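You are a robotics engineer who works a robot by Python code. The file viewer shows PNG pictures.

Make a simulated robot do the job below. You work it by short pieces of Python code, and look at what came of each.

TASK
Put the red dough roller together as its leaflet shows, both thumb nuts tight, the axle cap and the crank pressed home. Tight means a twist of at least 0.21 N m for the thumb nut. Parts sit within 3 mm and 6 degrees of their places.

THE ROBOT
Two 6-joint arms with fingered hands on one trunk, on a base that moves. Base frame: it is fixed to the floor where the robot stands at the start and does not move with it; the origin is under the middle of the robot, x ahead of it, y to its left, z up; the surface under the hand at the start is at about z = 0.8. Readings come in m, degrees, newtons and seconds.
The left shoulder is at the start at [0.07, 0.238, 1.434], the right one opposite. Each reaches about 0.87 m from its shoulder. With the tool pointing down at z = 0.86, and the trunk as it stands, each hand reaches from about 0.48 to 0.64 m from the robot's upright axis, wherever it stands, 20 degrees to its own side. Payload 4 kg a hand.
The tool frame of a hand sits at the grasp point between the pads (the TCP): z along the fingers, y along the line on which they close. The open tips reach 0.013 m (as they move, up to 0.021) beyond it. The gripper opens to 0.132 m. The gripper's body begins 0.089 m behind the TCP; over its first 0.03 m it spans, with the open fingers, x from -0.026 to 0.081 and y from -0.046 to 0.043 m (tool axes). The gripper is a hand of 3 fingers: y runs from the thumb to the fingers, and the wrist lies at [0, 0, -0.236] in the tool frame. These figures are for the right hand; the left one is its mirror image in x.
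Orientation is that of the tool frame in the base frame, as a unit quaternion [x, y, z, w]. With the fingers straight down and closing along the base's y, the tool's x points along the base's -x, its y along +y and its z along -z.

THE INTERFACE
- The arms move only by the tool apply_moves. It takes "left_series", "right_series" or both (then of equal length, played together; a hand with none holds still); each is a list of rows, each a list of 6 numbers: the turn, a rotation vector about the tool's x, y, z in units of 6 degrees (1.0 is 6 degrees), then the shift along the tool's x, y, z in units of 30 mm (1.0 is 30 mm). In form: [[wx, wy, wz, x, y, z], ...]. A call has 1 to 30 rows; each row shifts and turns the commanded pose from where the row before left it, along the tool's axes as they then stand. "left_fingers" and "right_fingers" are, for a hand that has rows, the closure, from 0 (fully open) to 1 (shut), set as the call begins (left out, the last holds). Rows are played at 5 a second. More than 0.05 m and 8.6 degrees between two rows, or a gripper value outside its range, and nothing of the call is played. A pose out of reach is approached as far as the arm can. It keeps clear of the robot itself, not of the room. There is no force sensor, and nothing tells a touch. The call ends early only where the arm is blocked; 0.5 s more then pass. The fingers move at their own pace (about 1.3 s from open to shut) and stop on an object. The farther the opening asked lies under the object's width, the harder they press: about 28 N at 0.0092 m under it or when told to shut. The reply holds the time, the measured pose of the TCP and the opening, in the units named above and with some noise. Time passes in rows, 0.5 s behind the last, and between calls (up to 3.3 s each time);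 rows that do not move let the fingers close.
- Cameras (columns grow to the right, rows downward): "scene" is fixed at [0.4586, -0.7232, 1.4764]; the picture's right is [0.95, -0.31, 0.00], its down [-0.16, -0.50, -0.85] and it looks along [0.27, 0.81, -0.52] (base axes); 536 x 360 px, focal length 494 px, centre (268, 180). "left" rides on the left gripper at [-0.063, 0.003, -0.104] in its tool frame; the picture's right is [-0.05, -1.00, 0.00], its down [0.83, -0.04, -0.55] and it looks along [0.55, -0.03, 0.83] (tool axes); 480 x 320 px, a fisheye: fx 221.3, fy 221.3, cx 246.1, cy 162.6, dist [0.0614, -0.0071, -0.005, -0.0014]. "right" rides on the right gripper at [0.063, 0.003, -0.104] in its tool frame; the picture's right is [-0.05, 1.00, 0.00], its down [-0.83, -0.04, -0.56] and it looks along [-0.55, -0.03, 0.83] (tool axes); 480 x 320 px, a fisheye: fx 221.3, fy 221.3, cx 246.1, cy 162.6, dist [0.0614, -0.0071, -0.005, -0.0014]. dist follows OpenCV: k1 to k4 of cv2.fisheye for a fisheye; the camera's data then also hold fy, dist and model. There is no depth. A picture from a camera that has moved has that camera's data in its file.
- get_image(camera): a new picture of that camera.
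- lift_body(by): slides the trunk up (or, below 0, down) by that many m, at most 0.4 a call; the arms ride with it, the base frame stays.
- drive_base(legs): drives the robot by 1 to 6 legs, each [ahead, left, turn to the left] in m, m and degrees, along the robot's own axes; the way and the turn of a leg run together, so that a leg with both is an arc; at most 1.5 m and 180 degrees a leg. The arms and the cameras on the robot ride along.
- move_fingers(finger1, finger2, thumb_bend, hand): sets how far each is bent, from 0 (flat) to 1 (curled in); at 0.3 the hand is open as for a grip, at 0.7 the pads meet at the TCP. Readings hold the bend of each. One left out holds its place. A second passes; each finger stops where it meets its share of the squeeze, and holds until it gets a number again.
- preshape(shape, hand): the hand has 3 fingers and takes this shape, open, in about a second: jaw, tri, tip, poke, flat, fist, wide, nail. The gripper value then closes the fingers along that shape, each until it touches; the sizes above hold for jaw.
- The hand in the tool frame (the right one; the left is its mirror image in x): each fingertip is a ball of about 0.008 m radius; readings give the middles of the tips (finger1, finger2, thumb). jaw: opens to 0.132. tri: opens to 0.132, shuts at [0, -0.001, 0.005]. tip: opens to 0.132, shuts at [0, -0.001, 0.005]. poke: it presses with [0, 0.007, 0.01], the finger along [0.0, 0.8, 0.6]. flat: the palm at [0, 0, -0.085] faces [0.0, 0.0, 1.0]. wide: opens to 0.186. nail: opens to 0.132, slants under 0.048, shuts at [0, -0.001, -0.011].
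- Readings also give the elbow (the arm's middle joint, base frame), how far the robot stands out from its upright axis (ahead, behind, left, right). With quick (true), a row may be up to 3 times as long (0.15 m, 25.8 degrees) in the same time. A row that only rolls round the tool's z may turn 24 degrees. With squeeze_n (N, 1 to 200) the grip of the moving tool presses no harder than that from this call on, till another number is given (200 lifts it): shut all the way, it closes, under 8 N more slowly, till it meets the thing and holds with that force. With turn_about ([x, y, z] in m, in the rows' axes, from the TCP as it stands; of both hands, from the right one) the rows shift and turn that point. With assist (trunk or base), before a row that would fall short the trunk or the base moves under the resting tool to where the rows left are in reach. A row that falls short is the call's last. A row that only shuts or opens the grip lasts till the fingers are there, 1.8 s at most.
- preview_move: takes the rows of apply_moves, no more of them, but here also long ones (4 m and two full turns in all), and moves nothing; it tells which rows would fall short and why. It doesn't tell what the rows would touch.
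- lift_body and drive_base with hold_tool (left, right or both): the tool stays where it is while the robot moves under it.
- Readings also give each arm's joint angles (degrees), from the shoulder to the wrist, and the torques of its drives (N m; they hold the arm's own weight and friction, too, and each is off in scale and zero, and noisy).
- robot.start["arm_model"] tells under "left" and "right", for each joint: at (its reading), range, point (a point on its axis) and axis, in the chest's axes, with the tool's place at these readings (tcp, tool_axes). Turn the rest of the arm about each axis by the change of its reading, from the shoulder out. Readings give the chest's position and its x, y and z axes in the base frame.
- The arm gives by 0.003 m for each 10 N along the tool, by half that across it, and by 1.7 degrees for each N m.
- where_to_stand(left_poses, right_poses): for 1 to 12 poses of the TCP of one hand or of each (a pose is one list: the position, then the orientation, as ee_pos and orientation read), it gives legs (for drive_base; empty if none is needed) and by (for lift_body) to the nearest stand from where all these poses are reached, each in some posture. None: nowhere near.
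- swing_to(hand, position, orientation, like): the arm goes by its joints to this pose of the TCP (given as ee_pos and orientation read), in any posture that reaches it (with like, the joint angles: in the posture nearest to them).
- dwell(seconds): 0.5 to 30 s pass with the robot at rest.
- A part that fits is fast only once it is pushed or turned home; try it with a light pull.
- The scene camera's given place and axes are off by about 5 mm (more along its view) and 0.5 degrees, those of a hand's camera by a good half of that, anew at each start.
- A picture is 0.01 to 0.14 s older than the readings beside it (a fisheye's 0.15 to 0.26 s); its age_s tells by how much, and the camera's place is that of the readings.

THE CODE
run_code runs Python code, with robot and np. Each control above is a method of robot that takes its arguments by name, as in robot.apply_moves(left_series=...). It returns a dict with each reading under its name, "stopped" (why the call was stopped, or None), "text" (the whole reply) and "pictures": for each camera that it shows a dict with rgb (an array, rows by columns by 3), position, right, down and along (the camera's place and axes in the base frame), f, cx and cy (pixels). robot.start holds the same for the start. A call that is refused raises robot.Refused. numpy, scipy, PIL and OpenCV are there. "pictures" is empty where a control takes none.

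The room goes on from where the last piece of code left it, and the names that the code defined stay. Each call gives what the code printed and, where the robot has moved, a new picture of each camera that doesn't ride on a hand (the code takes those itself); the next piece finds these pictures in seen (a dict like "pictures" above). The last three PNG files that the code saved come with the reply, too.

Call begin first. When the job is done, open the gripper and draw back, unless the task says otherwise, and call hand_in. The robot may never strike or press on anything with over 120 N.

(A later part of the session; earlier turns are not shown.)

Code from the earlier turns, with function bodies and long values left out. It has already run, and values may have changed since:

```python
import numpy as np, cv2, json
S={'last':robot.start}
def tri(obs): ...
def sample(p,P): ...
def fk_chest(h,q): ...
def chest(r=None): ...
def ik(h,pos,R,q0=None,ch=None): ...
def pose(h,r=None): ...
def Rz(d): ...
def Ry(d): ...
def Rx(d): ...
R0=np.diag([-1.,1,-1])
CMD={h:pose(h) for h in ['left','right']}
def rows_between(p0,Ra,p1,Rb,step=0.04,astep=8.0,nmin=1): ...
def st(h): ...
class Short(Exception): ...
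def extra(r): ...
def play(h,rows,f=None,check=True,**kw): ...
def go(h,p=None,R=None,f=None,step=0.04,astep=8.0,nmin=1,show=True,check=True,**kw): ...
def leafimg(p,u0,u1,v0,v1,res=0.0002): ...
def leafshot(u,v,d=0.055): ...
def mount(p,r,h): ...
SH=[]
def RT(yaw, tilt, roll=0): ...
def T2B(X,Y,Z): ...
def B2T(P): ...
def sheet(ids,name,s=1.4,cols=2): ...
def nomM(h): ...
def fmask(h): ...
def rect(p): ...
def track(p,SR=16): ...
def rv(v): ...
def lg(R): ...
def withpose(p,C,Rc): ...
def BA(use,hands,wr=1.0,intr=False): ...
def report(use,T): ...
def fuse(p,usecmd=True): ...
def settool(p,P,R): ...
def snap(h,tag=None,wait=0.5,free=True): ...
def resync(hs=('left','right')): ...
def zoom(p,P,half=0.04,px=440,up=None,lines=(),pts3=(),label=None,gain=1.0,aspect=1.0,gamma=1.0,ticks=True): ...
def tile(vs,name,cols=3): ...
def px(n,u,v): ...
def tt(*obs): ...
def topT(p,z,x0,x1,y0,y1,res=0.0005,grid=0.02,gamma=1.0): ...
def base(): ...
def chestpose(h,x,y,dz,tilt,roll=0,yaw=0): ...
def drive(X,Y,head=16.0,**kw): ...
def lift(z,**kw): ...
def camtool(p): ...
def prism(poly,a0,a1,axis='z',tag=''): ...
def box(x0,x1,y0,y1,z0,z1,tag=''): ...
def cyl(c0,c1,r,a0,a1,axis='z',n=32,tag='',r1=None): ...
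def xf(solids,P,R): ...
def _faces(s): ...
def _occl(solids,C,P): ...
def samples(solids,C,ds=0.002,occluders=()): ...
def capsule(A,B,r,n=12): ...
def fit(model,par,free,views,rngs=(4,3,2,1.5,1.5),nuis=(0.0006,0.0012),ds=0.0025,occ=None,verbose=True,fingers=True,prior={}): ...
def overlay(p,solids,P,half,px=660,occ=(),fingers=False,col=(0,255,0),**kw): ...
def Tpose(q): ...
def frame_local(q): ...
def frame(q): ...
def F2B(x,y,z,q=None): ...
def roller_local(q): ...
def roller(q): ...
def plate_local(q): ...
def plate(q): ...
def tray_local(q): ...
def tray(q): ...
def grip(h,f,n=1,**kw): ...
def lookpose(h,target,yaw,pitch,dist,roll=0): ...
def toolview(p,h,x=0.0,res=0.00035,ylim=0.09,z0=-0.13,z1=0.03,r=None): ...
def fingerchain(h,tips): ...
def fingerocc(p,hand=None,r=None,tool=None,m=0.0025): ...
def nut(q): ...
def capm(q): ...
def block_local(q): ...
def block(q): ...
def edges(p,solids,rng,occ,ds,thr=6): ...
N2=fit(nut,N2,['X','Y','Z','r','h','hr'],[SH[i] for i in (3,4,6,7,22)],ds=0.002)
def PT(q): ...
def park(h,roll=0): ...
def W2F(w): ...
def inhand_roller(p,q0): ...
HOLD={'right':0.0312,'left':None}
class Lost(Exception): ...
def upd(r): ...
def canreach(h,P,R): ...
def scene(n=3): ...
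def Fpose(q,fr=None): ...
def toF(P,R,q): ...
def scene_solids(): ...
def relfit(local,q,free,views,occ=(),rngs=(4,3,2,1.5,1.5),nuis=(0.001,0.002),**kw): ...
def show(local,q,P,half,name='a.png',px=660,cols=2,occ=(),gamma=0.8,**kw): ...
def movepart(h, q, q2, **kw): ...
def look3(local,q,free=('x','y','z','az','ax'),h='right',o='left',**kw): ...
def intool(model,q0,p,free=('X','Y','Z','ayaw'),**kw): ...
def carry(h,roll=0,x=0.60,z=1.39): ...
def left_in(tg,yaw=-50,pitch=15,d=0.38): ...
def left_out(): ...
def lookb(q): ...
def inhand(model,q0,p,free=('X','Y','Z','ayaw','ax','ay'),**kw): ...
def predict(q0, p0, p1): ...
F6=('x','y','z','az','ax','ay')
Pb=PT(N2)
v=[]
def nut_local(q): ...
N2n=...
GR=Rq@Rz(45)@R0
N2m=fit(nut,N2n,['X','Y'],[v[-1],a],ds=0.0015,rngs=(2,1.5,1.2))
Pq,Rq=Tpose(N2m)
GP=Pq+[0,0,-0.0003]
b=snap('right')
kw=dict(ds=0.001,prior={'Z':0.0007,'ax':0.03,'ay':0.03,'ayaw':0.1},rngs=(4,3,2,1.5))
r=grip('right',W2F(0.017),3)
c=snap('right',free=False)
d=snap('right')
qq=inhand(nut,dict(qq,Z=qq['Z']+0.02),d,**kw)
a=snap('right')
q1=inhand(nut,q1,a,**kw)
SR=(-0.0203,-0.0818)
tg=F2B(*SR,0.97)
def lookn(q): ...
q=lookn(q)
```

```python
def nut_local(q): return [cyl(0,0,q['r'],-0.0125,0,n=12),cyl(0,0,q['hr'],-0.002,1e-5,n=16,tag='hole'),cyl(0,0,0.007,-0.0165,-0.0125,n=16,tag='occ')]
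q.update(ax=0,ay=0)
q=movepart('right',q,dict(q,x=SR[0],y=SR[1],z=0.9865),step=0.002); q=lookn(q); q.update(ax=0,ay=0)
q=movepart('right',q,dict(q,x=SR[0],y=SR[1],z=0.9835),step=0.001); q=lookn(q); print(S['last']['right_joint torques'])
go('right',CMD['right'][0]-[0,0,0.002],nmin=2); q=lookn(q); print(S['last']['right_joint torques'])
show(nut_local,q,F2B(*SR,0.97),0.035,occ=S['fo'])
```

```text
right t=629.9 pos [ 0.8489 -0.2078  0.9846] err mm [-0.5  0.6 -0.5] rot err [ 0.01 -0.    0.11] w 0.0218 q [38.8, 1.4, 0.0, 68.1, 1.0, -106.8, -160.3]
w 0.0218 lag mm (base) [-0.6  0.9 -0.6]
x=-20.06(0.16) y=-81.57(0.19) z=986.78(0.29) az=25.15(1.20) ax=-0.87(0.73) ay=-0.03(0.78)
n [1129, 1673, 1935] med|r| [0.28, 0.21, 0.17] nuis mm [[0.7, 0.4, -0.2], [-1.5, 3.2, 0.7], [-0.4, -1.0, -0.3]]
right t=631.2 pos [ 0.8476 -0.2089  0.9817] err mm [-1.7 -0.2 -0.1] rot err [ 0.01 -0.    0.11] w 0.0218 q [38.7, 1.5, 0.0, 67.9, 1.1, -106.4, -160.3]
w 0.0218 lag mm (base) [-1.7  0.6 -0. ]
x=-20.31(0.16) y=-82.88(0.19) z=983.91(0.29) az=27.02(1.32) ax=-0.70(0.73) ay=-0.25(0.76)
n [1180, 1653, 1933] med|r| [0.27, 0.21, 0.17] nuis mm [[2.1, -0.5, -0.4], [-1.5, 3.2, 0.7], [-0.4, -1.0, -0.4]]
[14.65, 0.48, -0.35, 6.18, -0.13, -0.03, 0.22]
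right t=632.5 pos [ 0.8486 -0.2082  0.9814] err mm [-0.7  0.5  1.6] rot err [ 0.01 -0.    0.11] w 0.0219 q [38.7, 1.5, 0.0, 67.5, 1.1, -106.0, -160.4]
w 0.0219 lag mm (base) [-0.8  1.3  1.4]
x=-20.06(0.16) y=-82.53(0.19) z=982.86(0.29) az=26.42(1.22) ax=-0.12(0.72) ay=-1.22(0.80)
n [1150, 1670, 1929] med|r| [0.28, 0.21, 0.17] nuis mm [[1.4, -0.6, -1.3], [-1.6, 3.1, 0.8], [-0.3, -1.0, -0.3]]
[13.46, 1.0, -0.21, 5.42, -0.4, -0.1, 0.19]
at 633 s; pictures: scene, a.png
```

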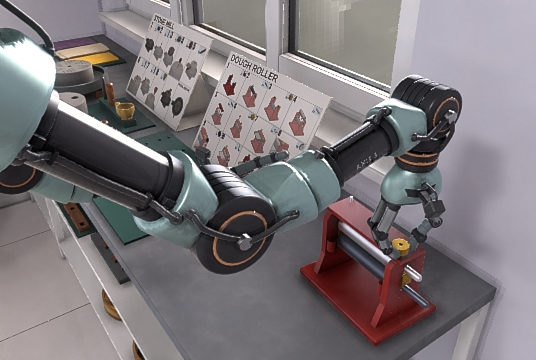

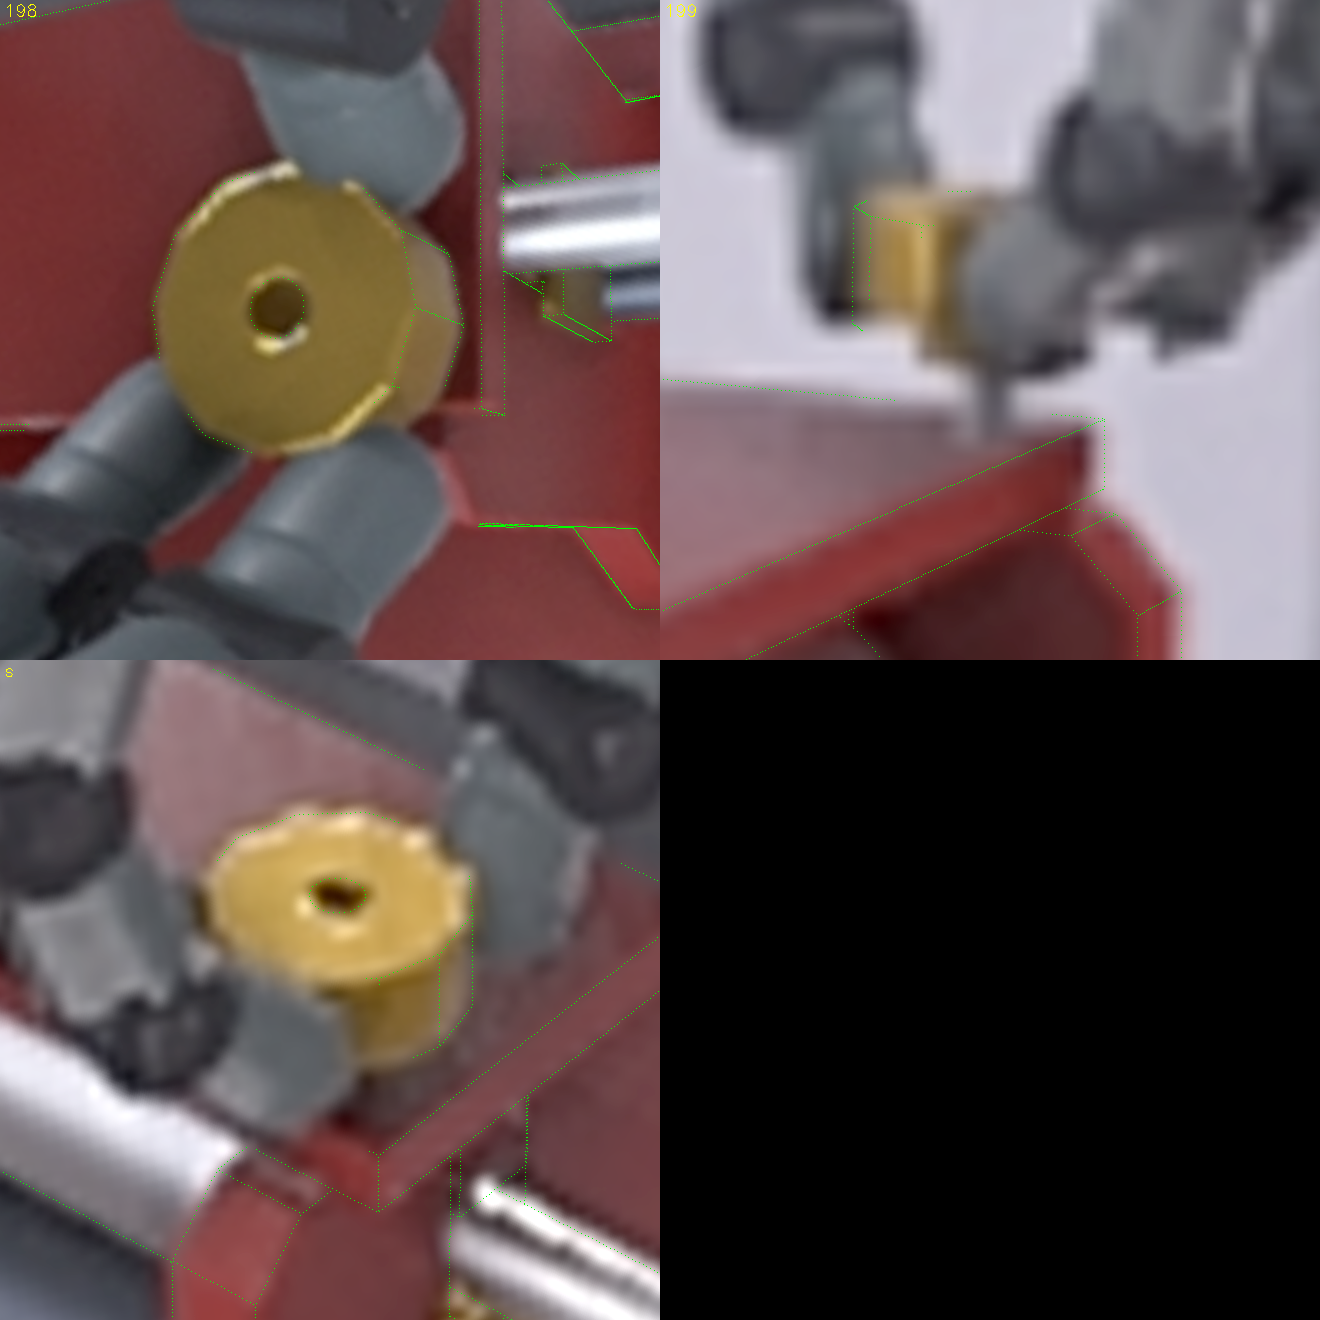

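```python
def tq(h='right',n=4):
    return np.mean([upd(robot.dwell(seconds=0.5))[h+'_joint torques'] for i in range(n)],0).round(3)
q.update(ax=0,ay=0)
q=movepart('right',q,dict(q,x=SR[0],y=SR[1]+0.0001),nmin=2); q=lookn(q); print(tq())
go('right',CMD['right'][0]-[0,0,0.001],nmin=2); q=lookn(q); print(tq())
show(nut_local,q,F2B(*SR,0.97),0.035,occ=S['fo'])
```

```text
right t=633.6 pos [ 0.8489 -0.2076  0.9782] err mm [ 0.1  0.3 -1.6] rot err [0.09 0.08 0.11] w 0.0219 q [38.8, 1.4, 0.0, 67.2, 1.0, -105.8, -160.3]
w 0.0219 lag mm (base) [-0.2  0.5 -1.5]
x=-19.61(0.15) y=-81.68(0.18) z=980.67(0.27) az=26.11(1.12) ax=-0.65(0.70) ay=-0.28(0.77)
n [1130, 1663, 1919] med|r| [0.29, 0.22, 0.17] nuis mm [[1.3, 0.1, -0.1], [-1.5, 3.1, 0.7], [-0.4, -1.1, -0.4]]
[14.715  0.912 -0.335  6.28  -0.405 -0.     0.185]
right t=636.6 pos [ 0.8488 -0.2076  0.9787] err mm [-0.   0.3 -0.1] rot err [ 0.01 -0.    0.11] w 0.0219 q [38.7, 1.4, 0.0, 67.3, 1.0, -105.8, -160.3]
w 0.0219 lag mm (base) [-0.1  0.5 -0.6]
x=-19.53(0.15) y=-81.64(0.20) z=980.61(0.30) az=26.84(1.24) ax=-0.91(0.72) ay=-0.66(0.78)
n [1095, 1653, 1916] med|r| [0.28, 0.22, 0.17] nuis mm [[1.3, 0.1, 0.2], [-1.5, 3.0, 0.7], [-0.3, -1.1, -0.4]]
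[14.365  1.105 -0.215  6.012 -0.515 -0.103  0.198]
at 639 s; pictures: scene, a.png
```

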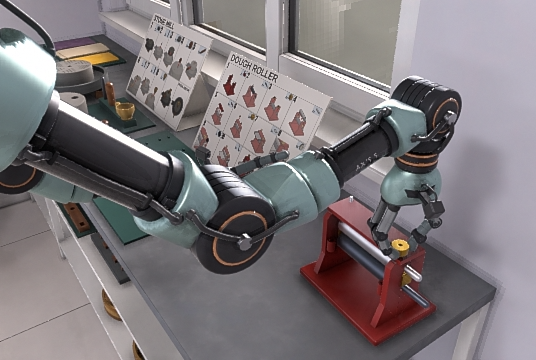

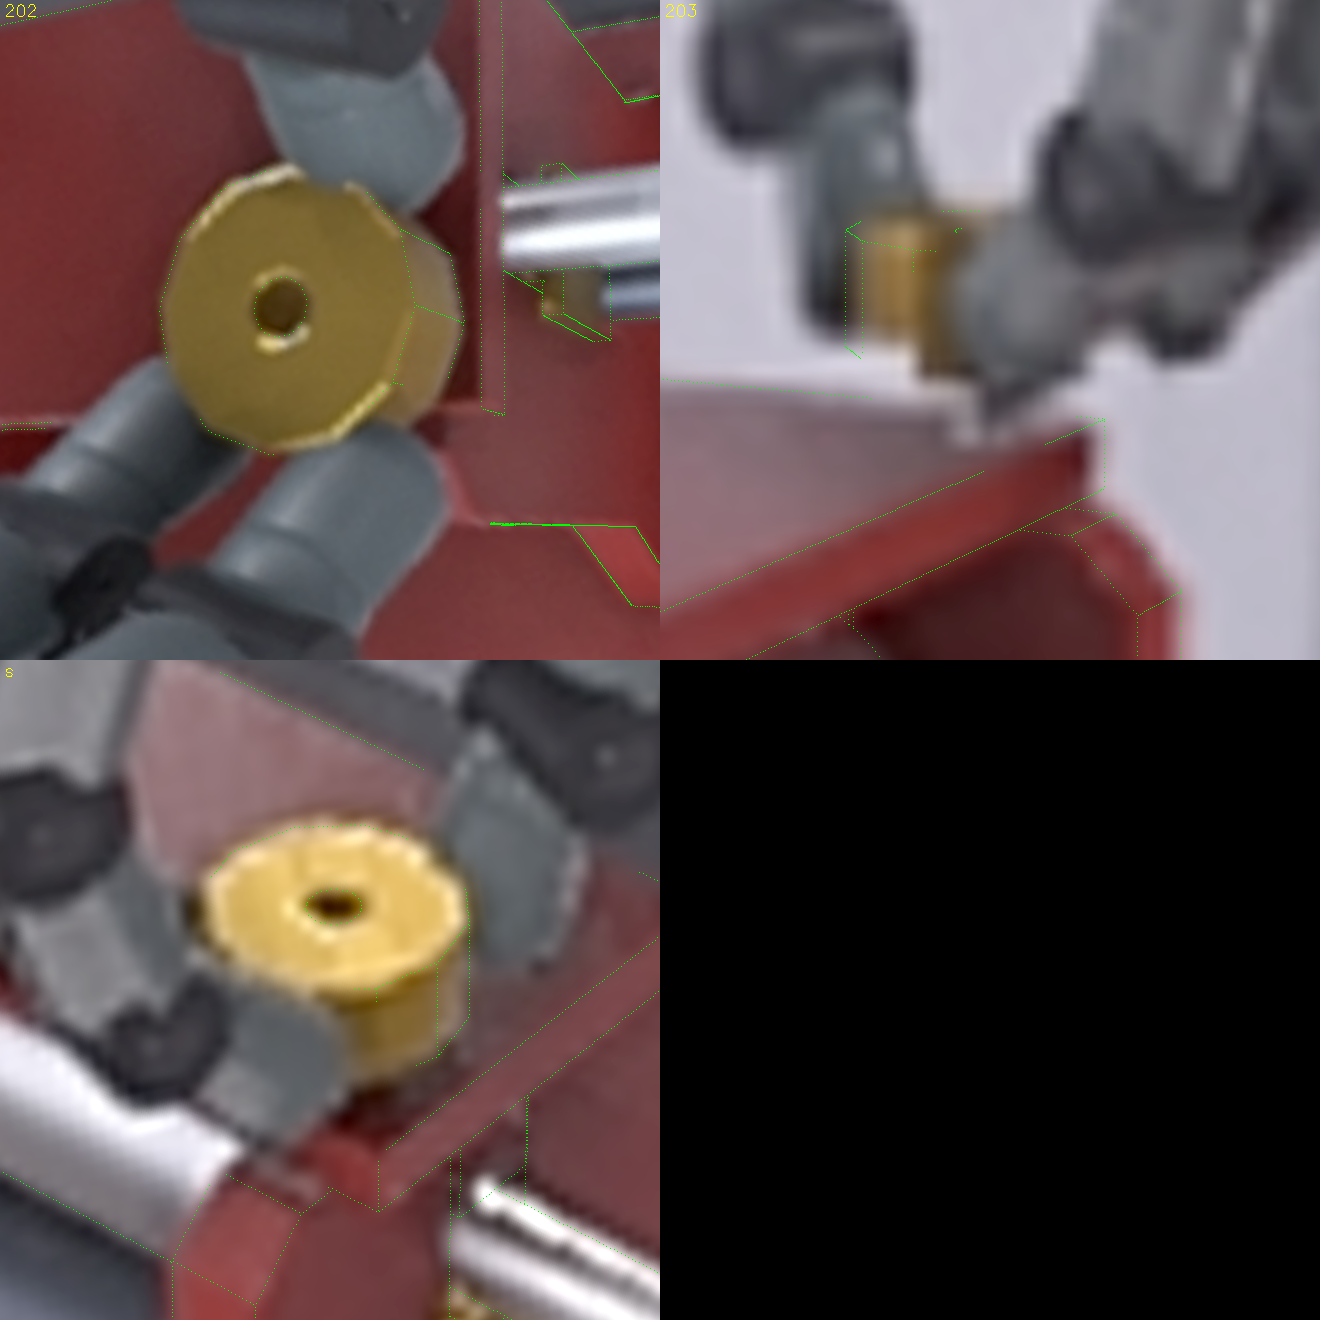

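```python
go('right',CMD['right'][0]-[0,0,0.0015],nmin=2); q=lookn(q); print(tq())
```

```text
right t=639.9 pos [ 0.8486 -0.2074  0.9768] err mm [-0.2  0.5 -0.5] rot err [ 0.01 -0.    0.11] w 0.0219 q [38.6, 1.4, 0.0, 67.1, 1.1, -105.5, -160.3]
w 0.0219 lag mm (base) [-1.   0.7 -0.4]
x=-19.46(0.15) y=-81.20(0.19) z=978.91(0.29) az=27.31(1.21) ax=-0.94(0.75) ay=-0.76(0.78)
n [1160, 1660, 1914] med|r| [0.28, 0.23, 0.18] nuis mm [[2.0, 0.2, -0.3], [-1.7, 3.2, 0.7], [-0.3, -1.0, -0.4]]
[13.98   1.42  -0.09   5.637 -0.565 -0.192  0.198]
at 642 s; pictures: scene
```

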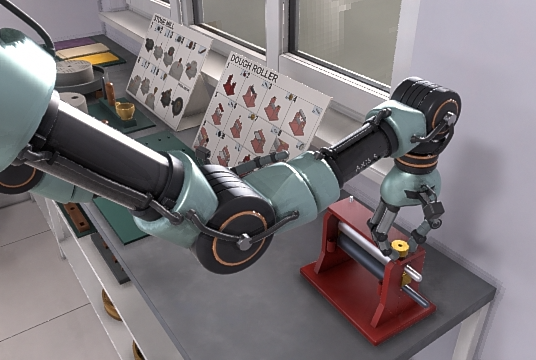

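```python
go('right',CMD['right'][0]-[0,0,0.0015],nmin=2); q=lookn(q); print(tq())
show(nut_local,q,F2B(*SR,0.97),0.035,occ=S['fo'])
```

```text
right t=642.9 pos [ 0.8486 -0.2074  0.9766] err mm [-0.2  0.5  0.8] rot err [ 0.01 -0.    0.11] w 0.0222 q [38.7, 1.4, 0.0, 67.0, 1.0, -105.5, -160.3]
w 0.0222 lag mm (base) [-1.   0.7  0.9]
x=-19.43(0.15) y=-81.18(0.19) z=978.92(0.28) az=27.83(1.21) ax=-0.93(0.73) ay=-0.75(0.77)
n [1139, 1644, 1905] med|r| [0.28, 0.22, 0.17] nuis mm [[2.1, 0.2, -0.4], [-1.6, 3.1, 0.7], [-0.3, -1.1, -0.4]]
[12.712  1.12  -0.223  5.137 -0.49  -0.24   0.17 ]
at 645 s; pictures: scene, a.png
```

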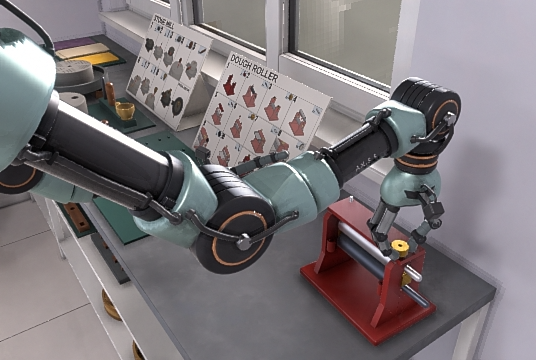

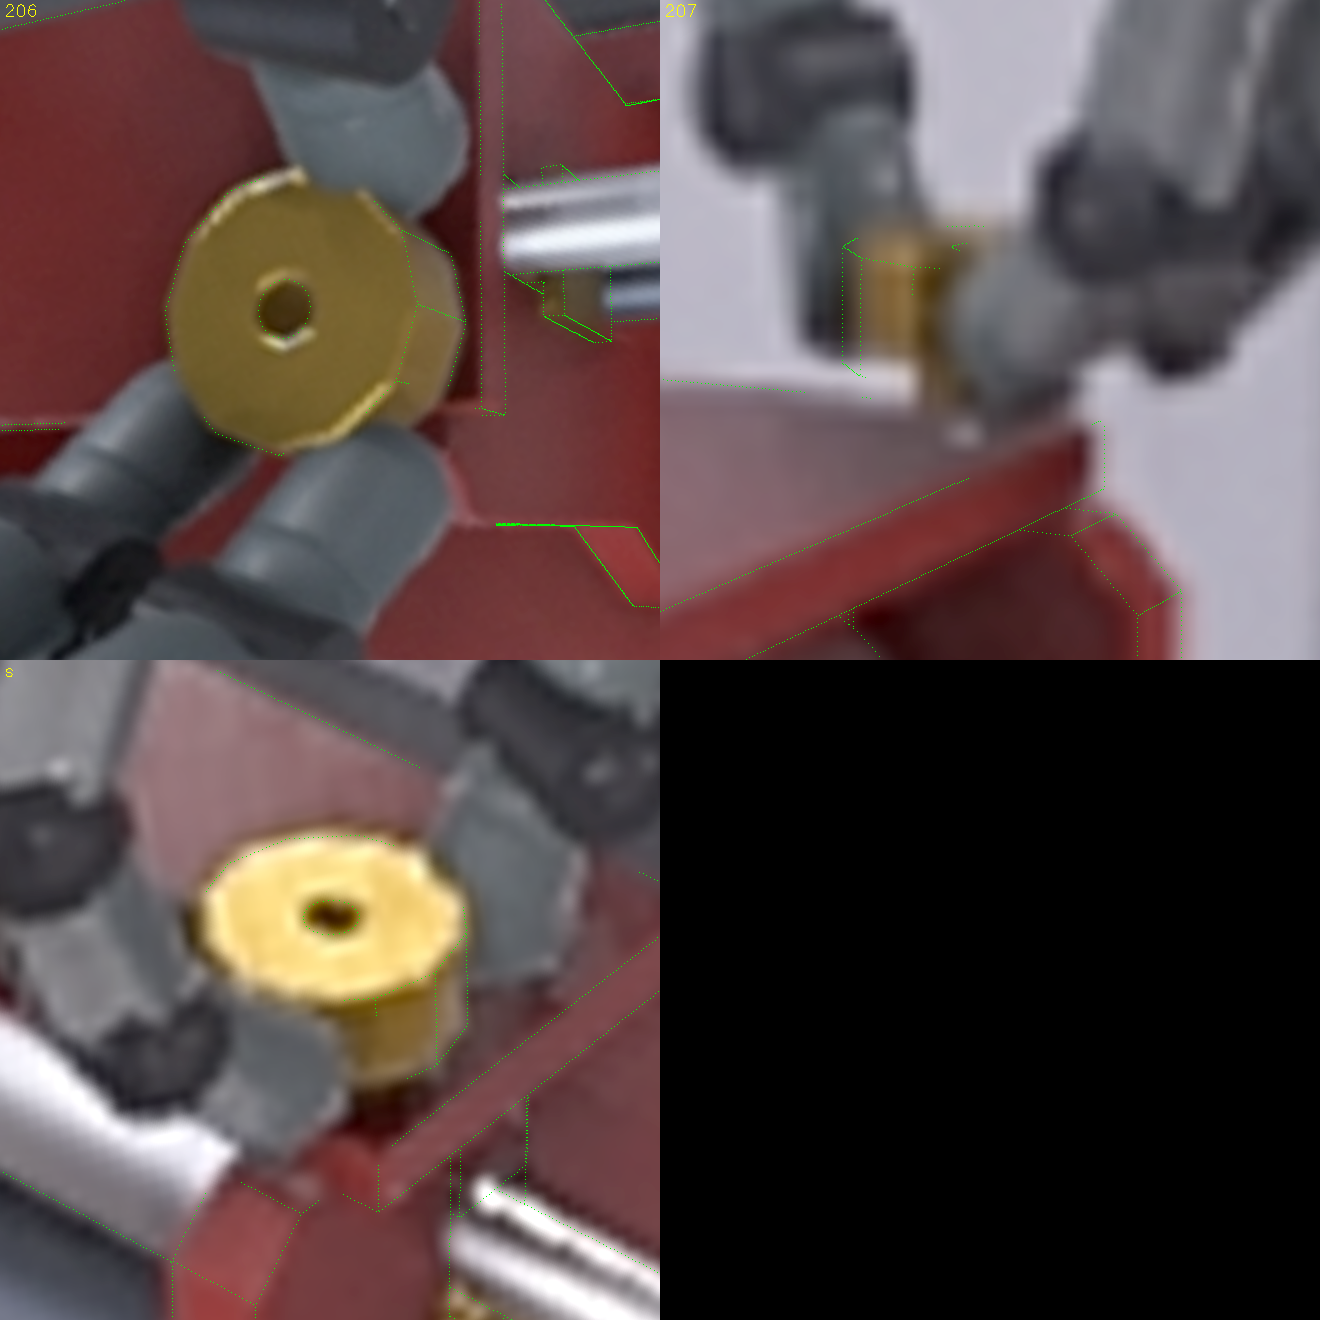

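```python
def twist(h,deg,axis_tool,dz=0.0,astep=6):
    Pc,Rc=CMD[h]; a=np.array(axis_tool); Rn=Rc@Rz(deg); Pn=Pc+Rc@a-Rn@a+Rc[:,2]*dz
    return go(h,Pn,Rn,astep=astep,show=False)
NA=[-0.0012,0.002,0]
def nutstep(q,deg,dz,look=True):
    r=twist('right',deg,NA,dz); t0=r['right_joint torques']; t=tq(n=2)
    q=dict(q,az=q['az']-np.radians(deg),ax=0,ay=0)
    if look:
        a=snap('right',wait=0,free=False); b=snap('left',wait=0); s=scene(2); S['fo']=fingerocc(a)+fingerocc(b)
        q2=relfit(nut_local,q,['x','y','z','az'],[a,b,s],occ=S['fo'],ds=0.0015,prior={'az':0.1},rngs=(2.5,1.5,1.2),verbose=False)
        print('q7 %.0f'%S['last']['right_joint angles'][6],'tq',t0[6],t,'nut',np.round([q2['x']*1000,q2['y']*1000,q2['z']*1000],1),'slip %.1f'%np.degrees(q2['az']-q['az']),'w',S['last']['right_gripper_width'],'lag',np.round((a['meas'][0]-CMD['right'][0])*1000,1)); q=q2
    return q,t[6]
for i in range(4):
    q,t7=nutstep(q,30,0.0)
    if t7>0.35: break
```

```text
q7 -130 tq 0.21 [12.475  0.36   0.07   5.195 -0.18  -0.8    0.19 ] nut [-19.8 -81.5 979.2] slip 2.4 w 0.0221 lag [0.3 1.6 1.6]
q7 -100 tq 0.24 [11.69   0.28  -0.055  4.61  -0.095 -0.675  0.195] nut [-20.1 -81.8 979.5] slip -1.3 w 0.0222 lag [1.2 1.1 0.3]
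q7 -70 tq 0.14 [11.745 -0.035 -0.185  4.655  0.    -0.725  0.21 ] nut [-20.5 -82.2 979.7] slip 1.1 w 0.0222 lag [0.8 0.9 0.7]
q7 -40 tq 0.19 [12.655 -0.74  -0.045  5.02   0.295 -0.725  0.245] nut [-20.7 -82.4 979.8] slip 2.2 w 0.022 lag [0.7 0.2 0.7]
at 655 s; pictures: scene
```

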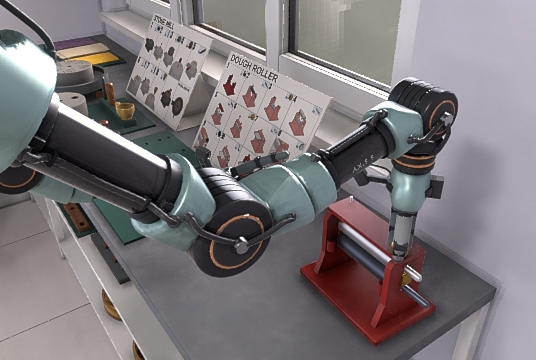

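```python
vs=[zoom(SH[207],F2B(*SR,0.965),0.025,440,gamma=0.8),zoom(SH[-1],F2B(*SR,0.965),0.025,440,gamma=0.8)]
for i in range(4):
    q,t7=nutstep(q,30,0.0); vs.append(zoom(SH[-1],F2B(*SR,0.965),0.025,440,gamma=0.8))
    if t7>0.35: break
tile(vs,'a.png',3)
```

```text
q7 -10 tq 0.29 [11.22  -1.72  -0.285  4.345  0.58  -0.97   0.215] nut [-20.3 -81.8 979.6] slip -1.2 w 0.0227 lag [-0.1  0.1  0.7]
q7 20 tq 0.25 [12.79  -1.13   0.08   5.325  0.355 -0.565  0.235] nut [-20.3 -81.9 979.5] slip -2.9 w 0.0226 lag [-0.1 -0.9 -0.4]
q7 50 tq 0.26 [13.165 -1.47  -0.16   5.365  0.46  -0.41   0.195] nut [-20.2 -82.  979.4] slip -1.0 w 0.0227 lag [-0.6 -0.5 -0.1]
q7 80 tq 0.23 [13.915 -0.465 -0.29   5.915  0.115  0.05   0.22 ] nut [-20.6 -82.5 979.8] slip -0.3 w 0.0228 lag [ 0.4 -0.1  0.2]
at 664 s; pictures: scene, a.png
```

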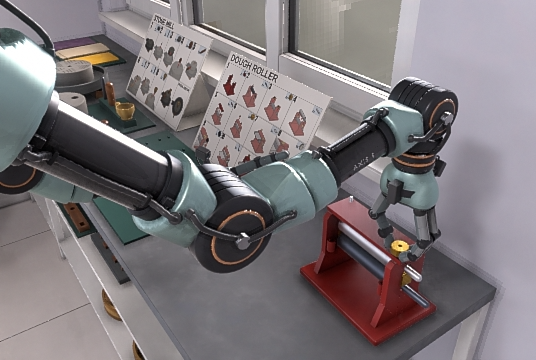

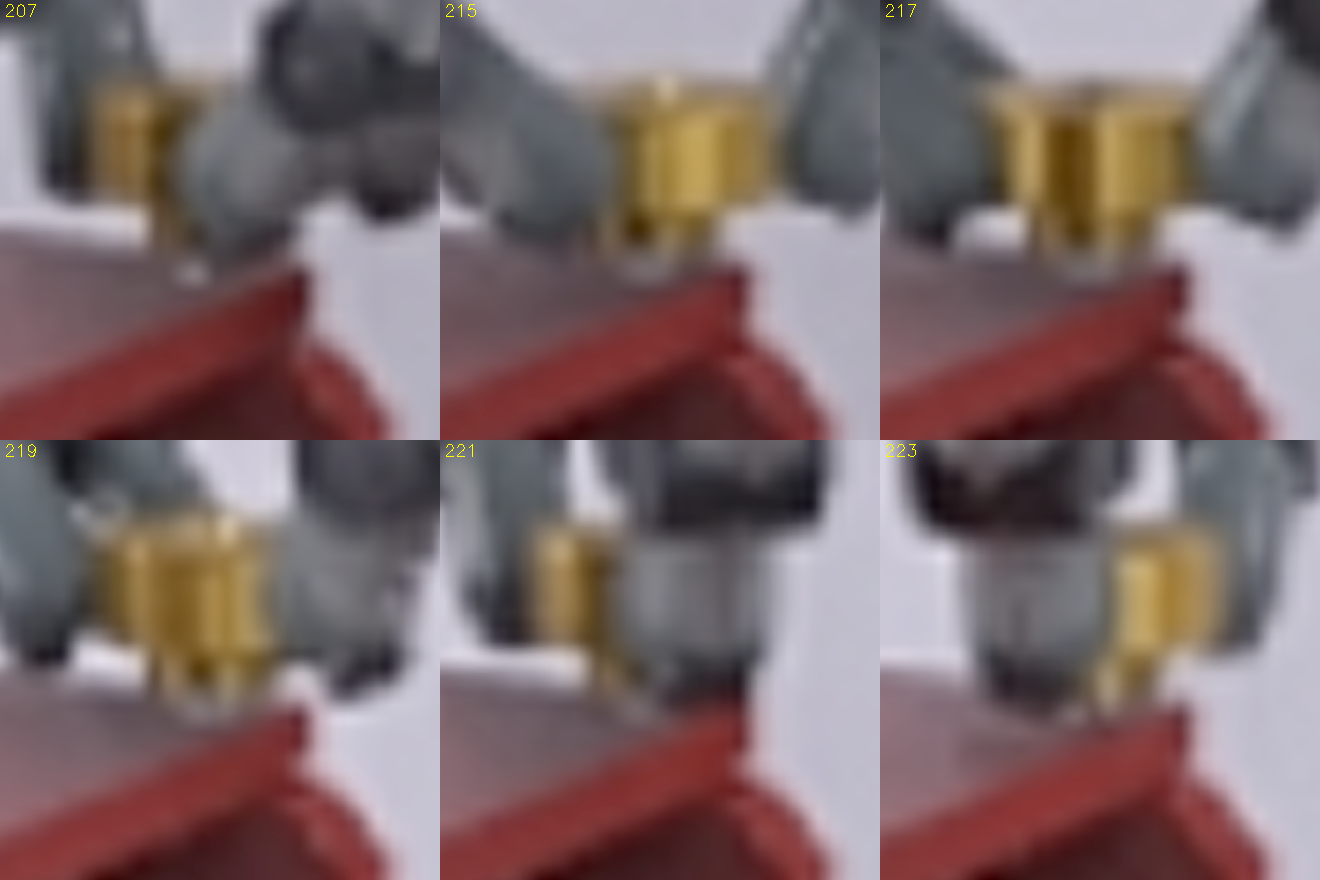

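```python
for i in range(3):
    q,t7=nutstep(q,28,0.0004)
    if t7>0.35: break
```

```text
q7 108 tq 0.24 [13.085 -1.32  -0.355  5.395  0.455 -0.395  0.225] nut [-20.1 -82.4 979.6] slip -1.2 w 0.0228 lag [-0.3 -0.2  1.2]
q7 136 tq 0.28 [13.08  -0.5   -0.02   5.54   0.12   0.245  0.27 ] nut [-20.4 -82.  979.4] slip 1.5 w 0.0227 lag [-0.   0.8  0.4]
q7 164 tq 0.26 [12.86  -0.08  -0.125  5.075 -0.07  -0.085  0.215] nut [-20.4 -81.7 978.9] slip -1.0 w 0.0231 lag [-1.   1.3  0.3]
at 671 s; pictures: scene
```

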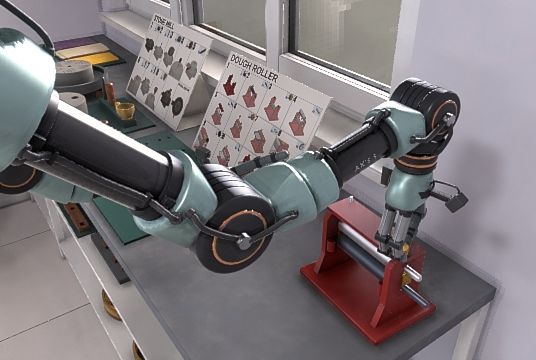

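```python
vs=[zoom(SH[-1],F2B(*SR,0.965),0.025,440,gamma=0.8)]
print(tq())
go('right',CMD['right'][0]+[0,0,0.0035],nmin=3); q,t7=nutstep(q,0,0); print(tq())
vs.append(zoom(SH[-1],F2B(*SR,0.965),0.025,440,gamma=0.8))
tile(vs,'a.png',2)
```

```text
[12.75  -0.09  -0.1    5.057 -0.09  -0.072  0.218]
right t=673.8 pos [ 0.8482 -0.2055  0.9763] err mm [-1.1  1.  -1.8] rot err [-0.01  0.13  0.07] w 0.0224 q [38.8, 1.2, 0.0, 66.8, 0.8, -105.5, 163.6]
q7 164 tq 0.27 [17.46   0.13  -0.315  7.76  -0.2    0.295  0.195] nut [-20.3 -81.6 978.6] slip 0.2 w 0.0226 lag [-0.5  0.9 -1.3]
[17.492  0.222 -0.277  7.81  -0.167  0.365  0.238]
at 677 s; pictures: scene, a.png
```

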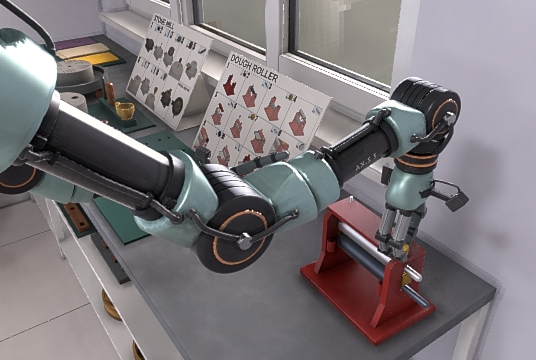

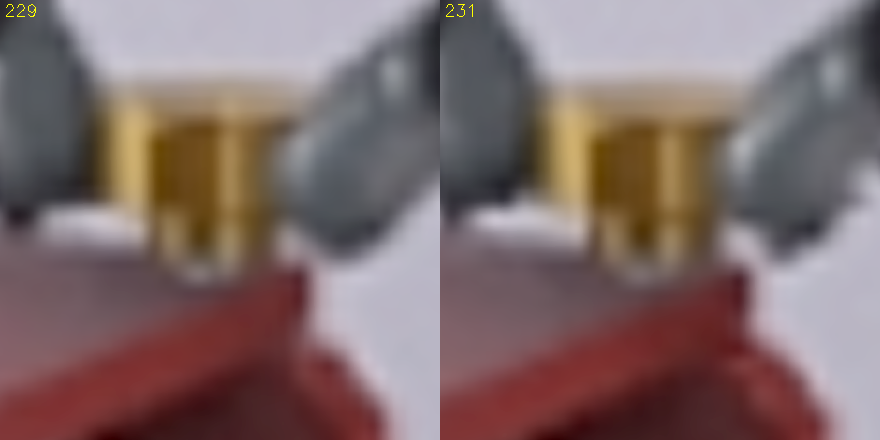

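```python
def regrip(back=330,w=0.017):
    HOLD['right']=None; grip('right',W2F(0.042),2)
    for k in range(3): twist('right',-back/3,NA,astep=8)
    r=grip('right',W2F(w),3); HOLD['right']=r['right_gripper_width']; print('regrip w',r['right_gripper_width'],r['right_fingertips'],'q7',r['right_joint angles'][6])
go('right',CMD['right'][0]-[0,0,0.002],nmin=2); print(tq(n=2))
regrip(); q['az']+=np.radians(330)
q,t7=nutstep(q,0,0.0003)
for i in range(11):
    q,t7=nutstep(q,30,0.00008)
    if t7>0.33: break
```

```text
right t=677.9 pos [ 0.8484 -0.2055  0.9762] err mm [-0.9  1.   0.1] rot err [-0.06  0.03  0.07] w 0.0226 q [38.7, 1.2, 0.0, 66.7, 0.8, -105.3, 163.6]
[14.945  1.155  0.025  6.605 -0.545  0.1    0.2  ]
regrip w 0.0219 [[0.0124, 0.017, 0.0041], [-0.0112, 0.0172, 0.0038], [0.0004, -0.0176, 0.003]] q7 -166.3
q7 -166 tq 0.22 [13.505 -0.085 -0.215  5.665 -0.01  -0.605  0.19 ] nut [-19.6 -81.3 978.3] slip 2.4 w 0.0218 lag [-0.7  1.1 -0.3]
q7 -136 tq 0.26 [14.495  0.955 -0.11   6.45  -0.455 -0.245  0.225] nut [-19.6 -81.4 978.2] slip -0.9 w 0.0223 lag [-0.1  0.5 -1. ]
q7 -106 tq 0.19 [13.07   0.435  0.01   5.44  -0.14  -0.65   0.205] nut [-20.1 -81.8 978.7] slip -0.0 w 0.0224 lag [ 1.6  0.8 -0. ]
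q7 -76 tq 0.29 [12.855  0.465 -0.11   5.58  -0.115 -0.735  0.225] nut [-20.2 -81.9 978.4] slip 0.4 w 0.0224 lag [ 0.9  0.6 -0.2]
q7 -46 tq 0.21 [13.225 -0.815 -0.09   5.485  0.355 -0.39   0.21 ] nut [-20.7 -82.7 979.1] slip -2.2 w 0.0224 lag [ 0.9  0.4 -0.5]
q7 -16 tq 0.25 [13.395 -1.3   -0.375  5.715  0.425 -0.505  0.23 ] nut [-20.3 -81.8 978.9] slip 0.6 w 0.0222 lag [ 0.8 -0.5 -0.8]
q7 14 tq 0.19 [13.755 -1.35   0.015  5.67   0.4   -0.58   0.215] nut [-20.2 -82.1 978.6] slip -1.8 w 0.0211 lag [-0.9 -0.4 -0.2]
q7 44 tq 0.2 [15.755 -0.17  -0.015  7.005  0.065  0.19   0.24 ] nut [-20.3 -82.  978.5] slip 1.9 w 0.0209 lag [-0.  -0.6 -0.3]
q7 74 tq 0.21 [15.615 -0.4   -0.035  7.07   0.005  0.265  0.22 ] nut [-20.2 -82.3 978.5] slip 1.7 w 0.0209 lag [-0.4  0.1  0.6]
q7 104 tq 0.21 [14.17   0.28  -0.015  6.05  -0.325 -0.14   0.2  ] nut [-20.3 -82.4 978.8] slip -0.7 w 0.021 lag [-0.4  0.5 -0.1]
q7 134 tq 0.27 [15.045  0.695 -0.235  6.5   -0.43  -0.215  0.21 ] nut [-20.2 -81.8 978.8] slip -0.3 w 0.0215 lag [-0.2  0.1 -0.2]
q7 164 tq 0.23 [13.785  0.53   0.12   5.76  -0.41  -0.17   0.21 ] nut [-20.4 -81.7 977.9] slip -0.7 w 0.0216 lag [0.2 1.7 0.1]
at 719 s; pictures: scene
```

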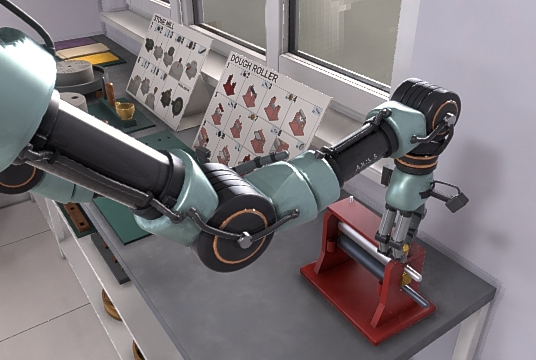

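```python
regrip(); q['az']+=np.radians(330)
for i in range(16):
    q,t7=nutstep(q,20,0.00006)
    if t7>0.31: break
```

```text
regrip w 0.0212 [[0.0117, 0.0178, 0.0042], [-0.0119, 0.0187, 0.0046], [-0.0001, -0.0178, 0.0044]] q7 -166.7
q7 -147 tq 0.2 [14.06   1.05  -0.08   5.92  -0.345 -0.235  0.215] nut [-20.  -81.7 977.8] slip 1.5 w 0.021 lag [0.5 0.1 0.2]
q7 -127 tq 0.21 [13.76   0.885 -0.155  5.625 -0.34  -0.28   0.22 ] nut [-19.7 -81.5 977.4] slip 0.5 w 0.0206 lag [0.5 0.3 0.5]
q7 -106 tq 0.22 [13.515  0.365 -0.09   5.4   -0.165 -0.67   0.255] nut [-20.2 -81.8 977.9] slip 1.5 w 0.0202 lag [0.4 0.8 0.9]
q7 -86 tq 0.25 [14.225 -0.82  -0.18   6.27   0.175 -0.475  0.195] nut [-20.1 -81.7 977.6] slip -0.0 w 0.0203 lag [0.2 0.3 1.2]
q7 -67 tq 0.29 [13.12   0.2   -0.065  5.895 -0.055 -0.81   0.215] nut [-20.2 -81.9 977.5] slip -0.4 w 0.0203 lag [0.3 0.1 1.1]
q7 -46 tq 0.23 [13.165 -0.745 -0.075  5.56   0.26  -0.515  0.215] nut [-20.2 -81.9 977.1] slip -0.1 w 0.0203 lag [ 0.3 -0.4  0.4]
q7 -26 tq 0.2 [12.355 -0.35  -0.015  5.345  0.09  -0.77   0.245] nut [-20.  -81.8 977.2] slip 3.6 w 0.0204 lag [ 0.2 -0.5  0.5]
q7 -6 tq 0.25 [12.445 -0.5    0.245  4.98   0.1   -0.875  0.2  ] nut [-20.1 -81.7 977.3] slip -0.5 w 0.0205 lag [ 0.3 -0.5  0.1]
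q7 14 tq 0.26 [13.36  -0.48  -0.38   5.91   0.175 -0.87   0.255] nut [-20.2 -81.8 977.7] slip -0.8 w 0.0204 lag [-0.1  0.3  0.6]
q7 34 tq 0.27 [13.21  -0.625 -0.145  5.9    0.165 -0.87   0.215] nut [-20.4 -81.9 977.8] slip 0.4 w 0.0206 lag [0.1 0.3 0.8]
q7 54 tq 0.26 [13.655 -0.575  0.04   5.855  0.125 -0.71   0.245] nut [-20.3 -82.  977.7] slip -2.9 w 0.0207 lag [-0.6  0.7  0.2]
q7 74 tq 0.19 [14.55  -0.955  0.015  6.18   0.115 -0.325  0.175] nut [-20.2 -81.9 977.5] slip -1.5 w 0.0206 lag [-0.5 -0.5  1.6]
q7 94 tq 0.24 [13.135 -0.6   -0.175  5.6    0.12  -0.685  0.23 ] nut [-20.2 -82.1 977.6] slip 1.0 w 0.0208 lag [-0.5 -0.5  0.6]
q7 114 tq 0.22 [14.315 -1.175 -0.15   6.11   0.27  -0.5    0.225] nut [-19.7 -82.5 978.2] slip 1.1 w 0.0209 lag [0.2 0.7 1.3]
q7 134 tq 0.19 [14.62  -0.94  -0.02   5.99   0.395 -0.41   0.235] nut [-19.9 -82.2 978.4] slip -2.5 w 0.0204 lag [-0.4  0.2  2.2]
q7 154 tq 0.24 [14.695 -1.045  0.     6.15   0.32  -0.505  0.215] nut [-20.4 -81.7 976.8] slip 0.7 w 0.0206 lag [0.  0.6 1.5]
at 766 s; pictures: scene
```

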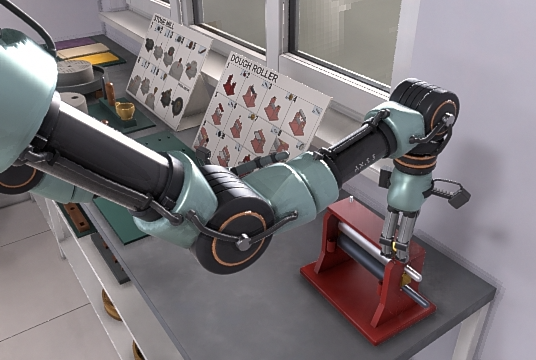

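```python
vs=[zoom(SH[-1],F2B(*SR,0.965),0.025,440,gamma=0.8)]
HOLD['right']=None; grip('right',W2F(0.042),2); b=snap('left'); vs.append(zoom(b,F2B(*SR,0.965),0.025,440,gamma=0.8))
regrip(300); q['az']+=np.radians(300)
for i in range(15):
    q,t7=nutstep(q,20,0.00005)
    if t7>0.31: break
vs.append(zoom(SH[-1],F2B(*SR,0.965),0.025,440,gamma=0.8)); tile(vs,'a.png',3)
```

```text
regrip w 0.0205 [[0.0114, 0.0155, 0.0048], [-0.0121, 0.0175, 0.0054], [-0.0001, -0.0177, 0.0045]] q7 -146.5
q7 -127 tq 0.2 [13.88  -0.23   0.19   5.93  -0.04   0.075  0.19 ] nut [-19.8 -81.5 976.6] slip 2.7 w 0.0199 lag [-0.2  0.2  1.5]
q7 -107 tq 0.23 [14.04   0.82   0.035  6.115 -0.315  0.     0.205] nut [-20.1 -81.8 976.9] slip -0.9 w 0.02 lag [-0.3  0.4  1.6]
q7 -86 tq 0.2 [12.855  0.34  -0.295  5.33  -0.175 -0.69   0.235] nut [-20.  -81.8 976.6] slip 1.6 w 0.0193 lag [-0.1  0.7  1.3]
q7 -66 tq 0.22 [13.105 -0.81  -0.065  5.605  0.185 -0.505  0.185] nut [-20.  -81.9 976.3] slip 0.6 w 0.0211 lag [0.5 0.7 1.3]
q7 -46 tq 0.28 [13.13   0.015 -0.14   5.76   0.005 -0.84   0.235] nut [-20.2 -81.8 976.4] slip -0.5 w 0.0208 lag [0.2 0.1 0.6]
q7 -26 tq 0.25 [13.75  -0.99  -0.095  6.01   0.27  -0.645  0.21 ] nut [-20.1 -81.7 976.7] slip 6.5 w 0.0206 lag [0.4 1.  1.8]
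q7 -6 tq 0.25 [12.745 -0.425 -0.15   5.19   0.095 -0.825  0.22 ] nut [-20.  -81.6 976.7] slip -2.8 w 0.0207 lag [0.1 0.7 0.6]
q7 13 tq 0.26 [13.32  -0.36  -0.34   5.915  0.01  -0.915  0.245] nut [-20.2 -82.  976.8] slip -2.0 w 0.0202 lag [-0.4  1.2  1.4]
q7 34 tq 0.24 [13.375 -0.315 -0.16   5.785 -0.03  -0.825  0.24 ] nut [-20.3 -82.  976.8] slip 1.4 w 0.0203 lag [-0.   0.1  1.1]
q7 54 tq 0.21 [13.53  -0.245 -0.12   5.785  0.01  -0.795  0.225] nut [-20.3 -82.1 976.7] slip -3.5 w 0.0203 lag [0.4 0.3 1. ]
q7 74 tq 0.19 [13.13  -1.335 -0.215  5.87   0.435 -0.55   0.255] nut [-20.2 -82.4 976.8] slip -0.2 w 0.0204 lag [0.6 0.7 1.7]
q7 94 tq 0.29 [13.675 -1.3   -0.18   5.665  0.4   -0.675  0.275] nut [-20.3 -82.4 976.7] slip 0.7 w 0.0204 lag [-0.7  0.2  1.8]
q7 114 tq 0.23 [13.68  -1.28  -0.05   5.33   0.35  -0.725  0.195] nut [-19.9 -82.8 977. ] slip 0.0 w 0.0205 lag [-0.8  0.6  1.2]
q7 134 tq 0.22 [13.835 -1.31  -0.44   5.84   0.265 -0.615  0.24 ] nut [-20.3 -81.9 976.8] slip -3.9 w 0.0205 lag [-0.2 -0.1  0.7]
q7 154 tq 0.26 [14.18  -1.275 -0.225  5.88   0.385 -0.425  0.24 ] nut [-20.3 -82.1 976.6] slip 3.1 w 0.0205 lag [-0.2 -0.4  1.3]
at 812 s; pictures: scene, a.png
```

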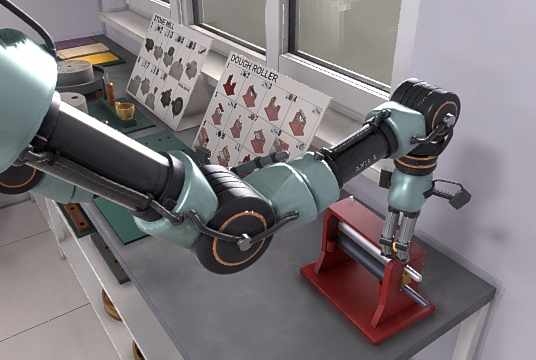

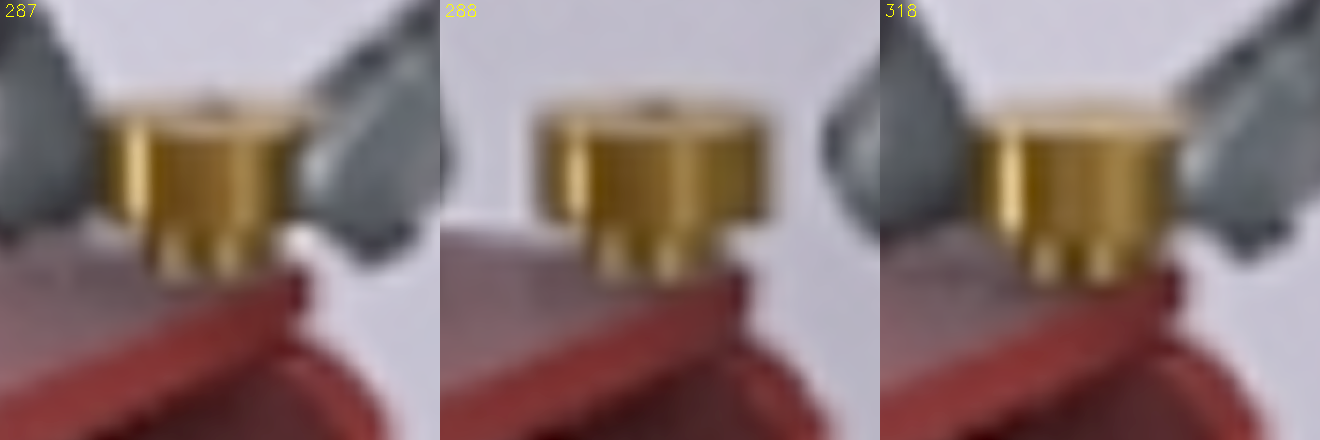

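```python
regrip(300); q['az']+=np.radians(300)
for i in range(25):
    q,t7=nutstep(q,12,0.00002)
    if t7>0.31: break
```

```text
regrip w 0.0226 [[0.011, 0.016, 0.0038], [-0.0124, 0.018, 0.0041], [0.0002, -0.0178, 0.0027]] q7 -146.4
q7 -134 tq 0.16 [14.045 -1.005 -0.195  6.065  0.335 -0.345  0.2  ] nut [-19.7 -81.3 975.7] slip 1.3 w 0.0219 lag [-1.1  0.7  2.4]
q7 -122 tq 0.24 [13.295 -0.9   -0.215  5.47   0.34  -0.47   0.215] nut [-19.8 -81.7 976. ] slip 1.3 w 0.0221 lag [0.1 1.4 2.5]
q7 -111 tq 0.27 [12.965 -0.295 -0.1    5.655  0.085 -0.625  0.225] nut [-20.3 -81.9 976.3] slip -0.9 w 0.0221 lag [0.2 0.9 2.2]
q7 -98 tq 0.24 [12.8   -0.01  -0.03   5.355  0.03  -0.61   0.175] nut [-20.2 -81.7 976.1] slip -1.4 w 0.0221 lag [0.  0.2 2.4]
q7 -87 tq 0.24 [13.61   0.395 -0.165  5.69  -0.135 -0.225  0.24 ] nut [-20.3 -81.9 976.2] slip 3.6 w 0.0225 lag [0.4 0.2 2.1]
q7 -74 tq 0.2 [12.615  0.26  -0.13   5.535 -0.09  -0.7    0.19 ] nut [-20.3 -81.9 976. ] slip 3.0 w 0.0222 lag [-0.2 -0.5  2.9]
q7 -62 tq 0.23 [14.3   -0.865 -0.09   6.42   0.195 -0.415  0.225] nut [-19.7 -82.  974.9] slip 1.6 w 0.0222 lag [-0.6  0.2  2.9]
q7 -50 tq 0.18 [14.78  -0.7   -0.11   6.425  0.25  -0.255  0.185] nut [-20.2 -81.9 975.4] slip 5.0 w 0.0222 lag [ 0.3 -0.1  2.7]
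q7 -38 tq 0.27 [15.325  0.1   -0.175  6.835 -0.125  0.215  0.205] nut [-20.1 -81.8 975.5] slip 9.5 w 0.0219 lag [-0.1  0.2  2.9]
q7 -26 tq 0.2 [14.925  0.17   0.065  6.24  -0.06   0.355  0.205] nut [-19.9 -81.7 975.4] slip 4.7 w 0.0219 lag [0.  0.2 2.1]
q7 -14 tq 0.13 [14.445 -0.015  0.015  6.395  0.015  0.315  0.22 ] nut [-19.9 -81.5 975.5] slip -0.5 w 0.0219 lag [0.1 0.4 2.7]
q7 -2 tq 0.25 [13.305 -0.2    0.305  5.37  -0.055 -0.385  0.255] nut [-20.  -81.7 975.9] slip 3.5 w 0.0221 lag [-0.8  0.2  2.3]
q7 10 tq 0.29 [12.695  0.08  -0.19   5.675 -0.105 -0.675  0.24 ] nut [-20.9 -82.2 976.7] slip 0.5 w 0.0222 lag [-1.   1.2  1.4]
q7 22 tq 0.16 [12.78   0.075  0.09   5.33  -0.1   -0.665  0.22 ] nut [-21.2 -82.2 976.8] slip 0.2 w 0.0222 lag [-0.1  0.8  1.7]
q7 34 tq 0.2 [12.94   0.49  -0.06   5.74  -0.375 -0.465  0.205] nut [-21.1 -82.1 976.8] slip 1.3 w 0.0222 lag [ 0.6 -0.6  2.1]
q7 46 tq 0.28 [13.115  0.53  -0.095  5.78  -0.27  -0.68   0.285] nut [-21.2 -81.9 976.6] slip 0.7 w 0.0224 lag [ 0.4 -0.4  1.6]
q7 58 tq 0.28 [13.625  0.47  -0.245  5.895 -0.34  -0.83   0.245] nut [-20.4 -82.1 976.2] slip -1.7 w 0.0222 lag [-0.   0.7  3.1]
q7 70 tq 0.3 [13.41   0.32  -0.41   5.955 -0.275 -0.825  0.275] nut [-20.2 -82.5 976.3] slip -0.8 w 0.0222 lag [0.5 0.7 2.7]
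q7 82 tq 0.35 [13.72   0.43   0.025  5.925 -0.225 -0.86   0.325] nut [-20.3 -82.4 976.2] slip 0.9 w 0.0222 lag [-0.6  0.3  1.7]
at 858 s; pictures: scene
```

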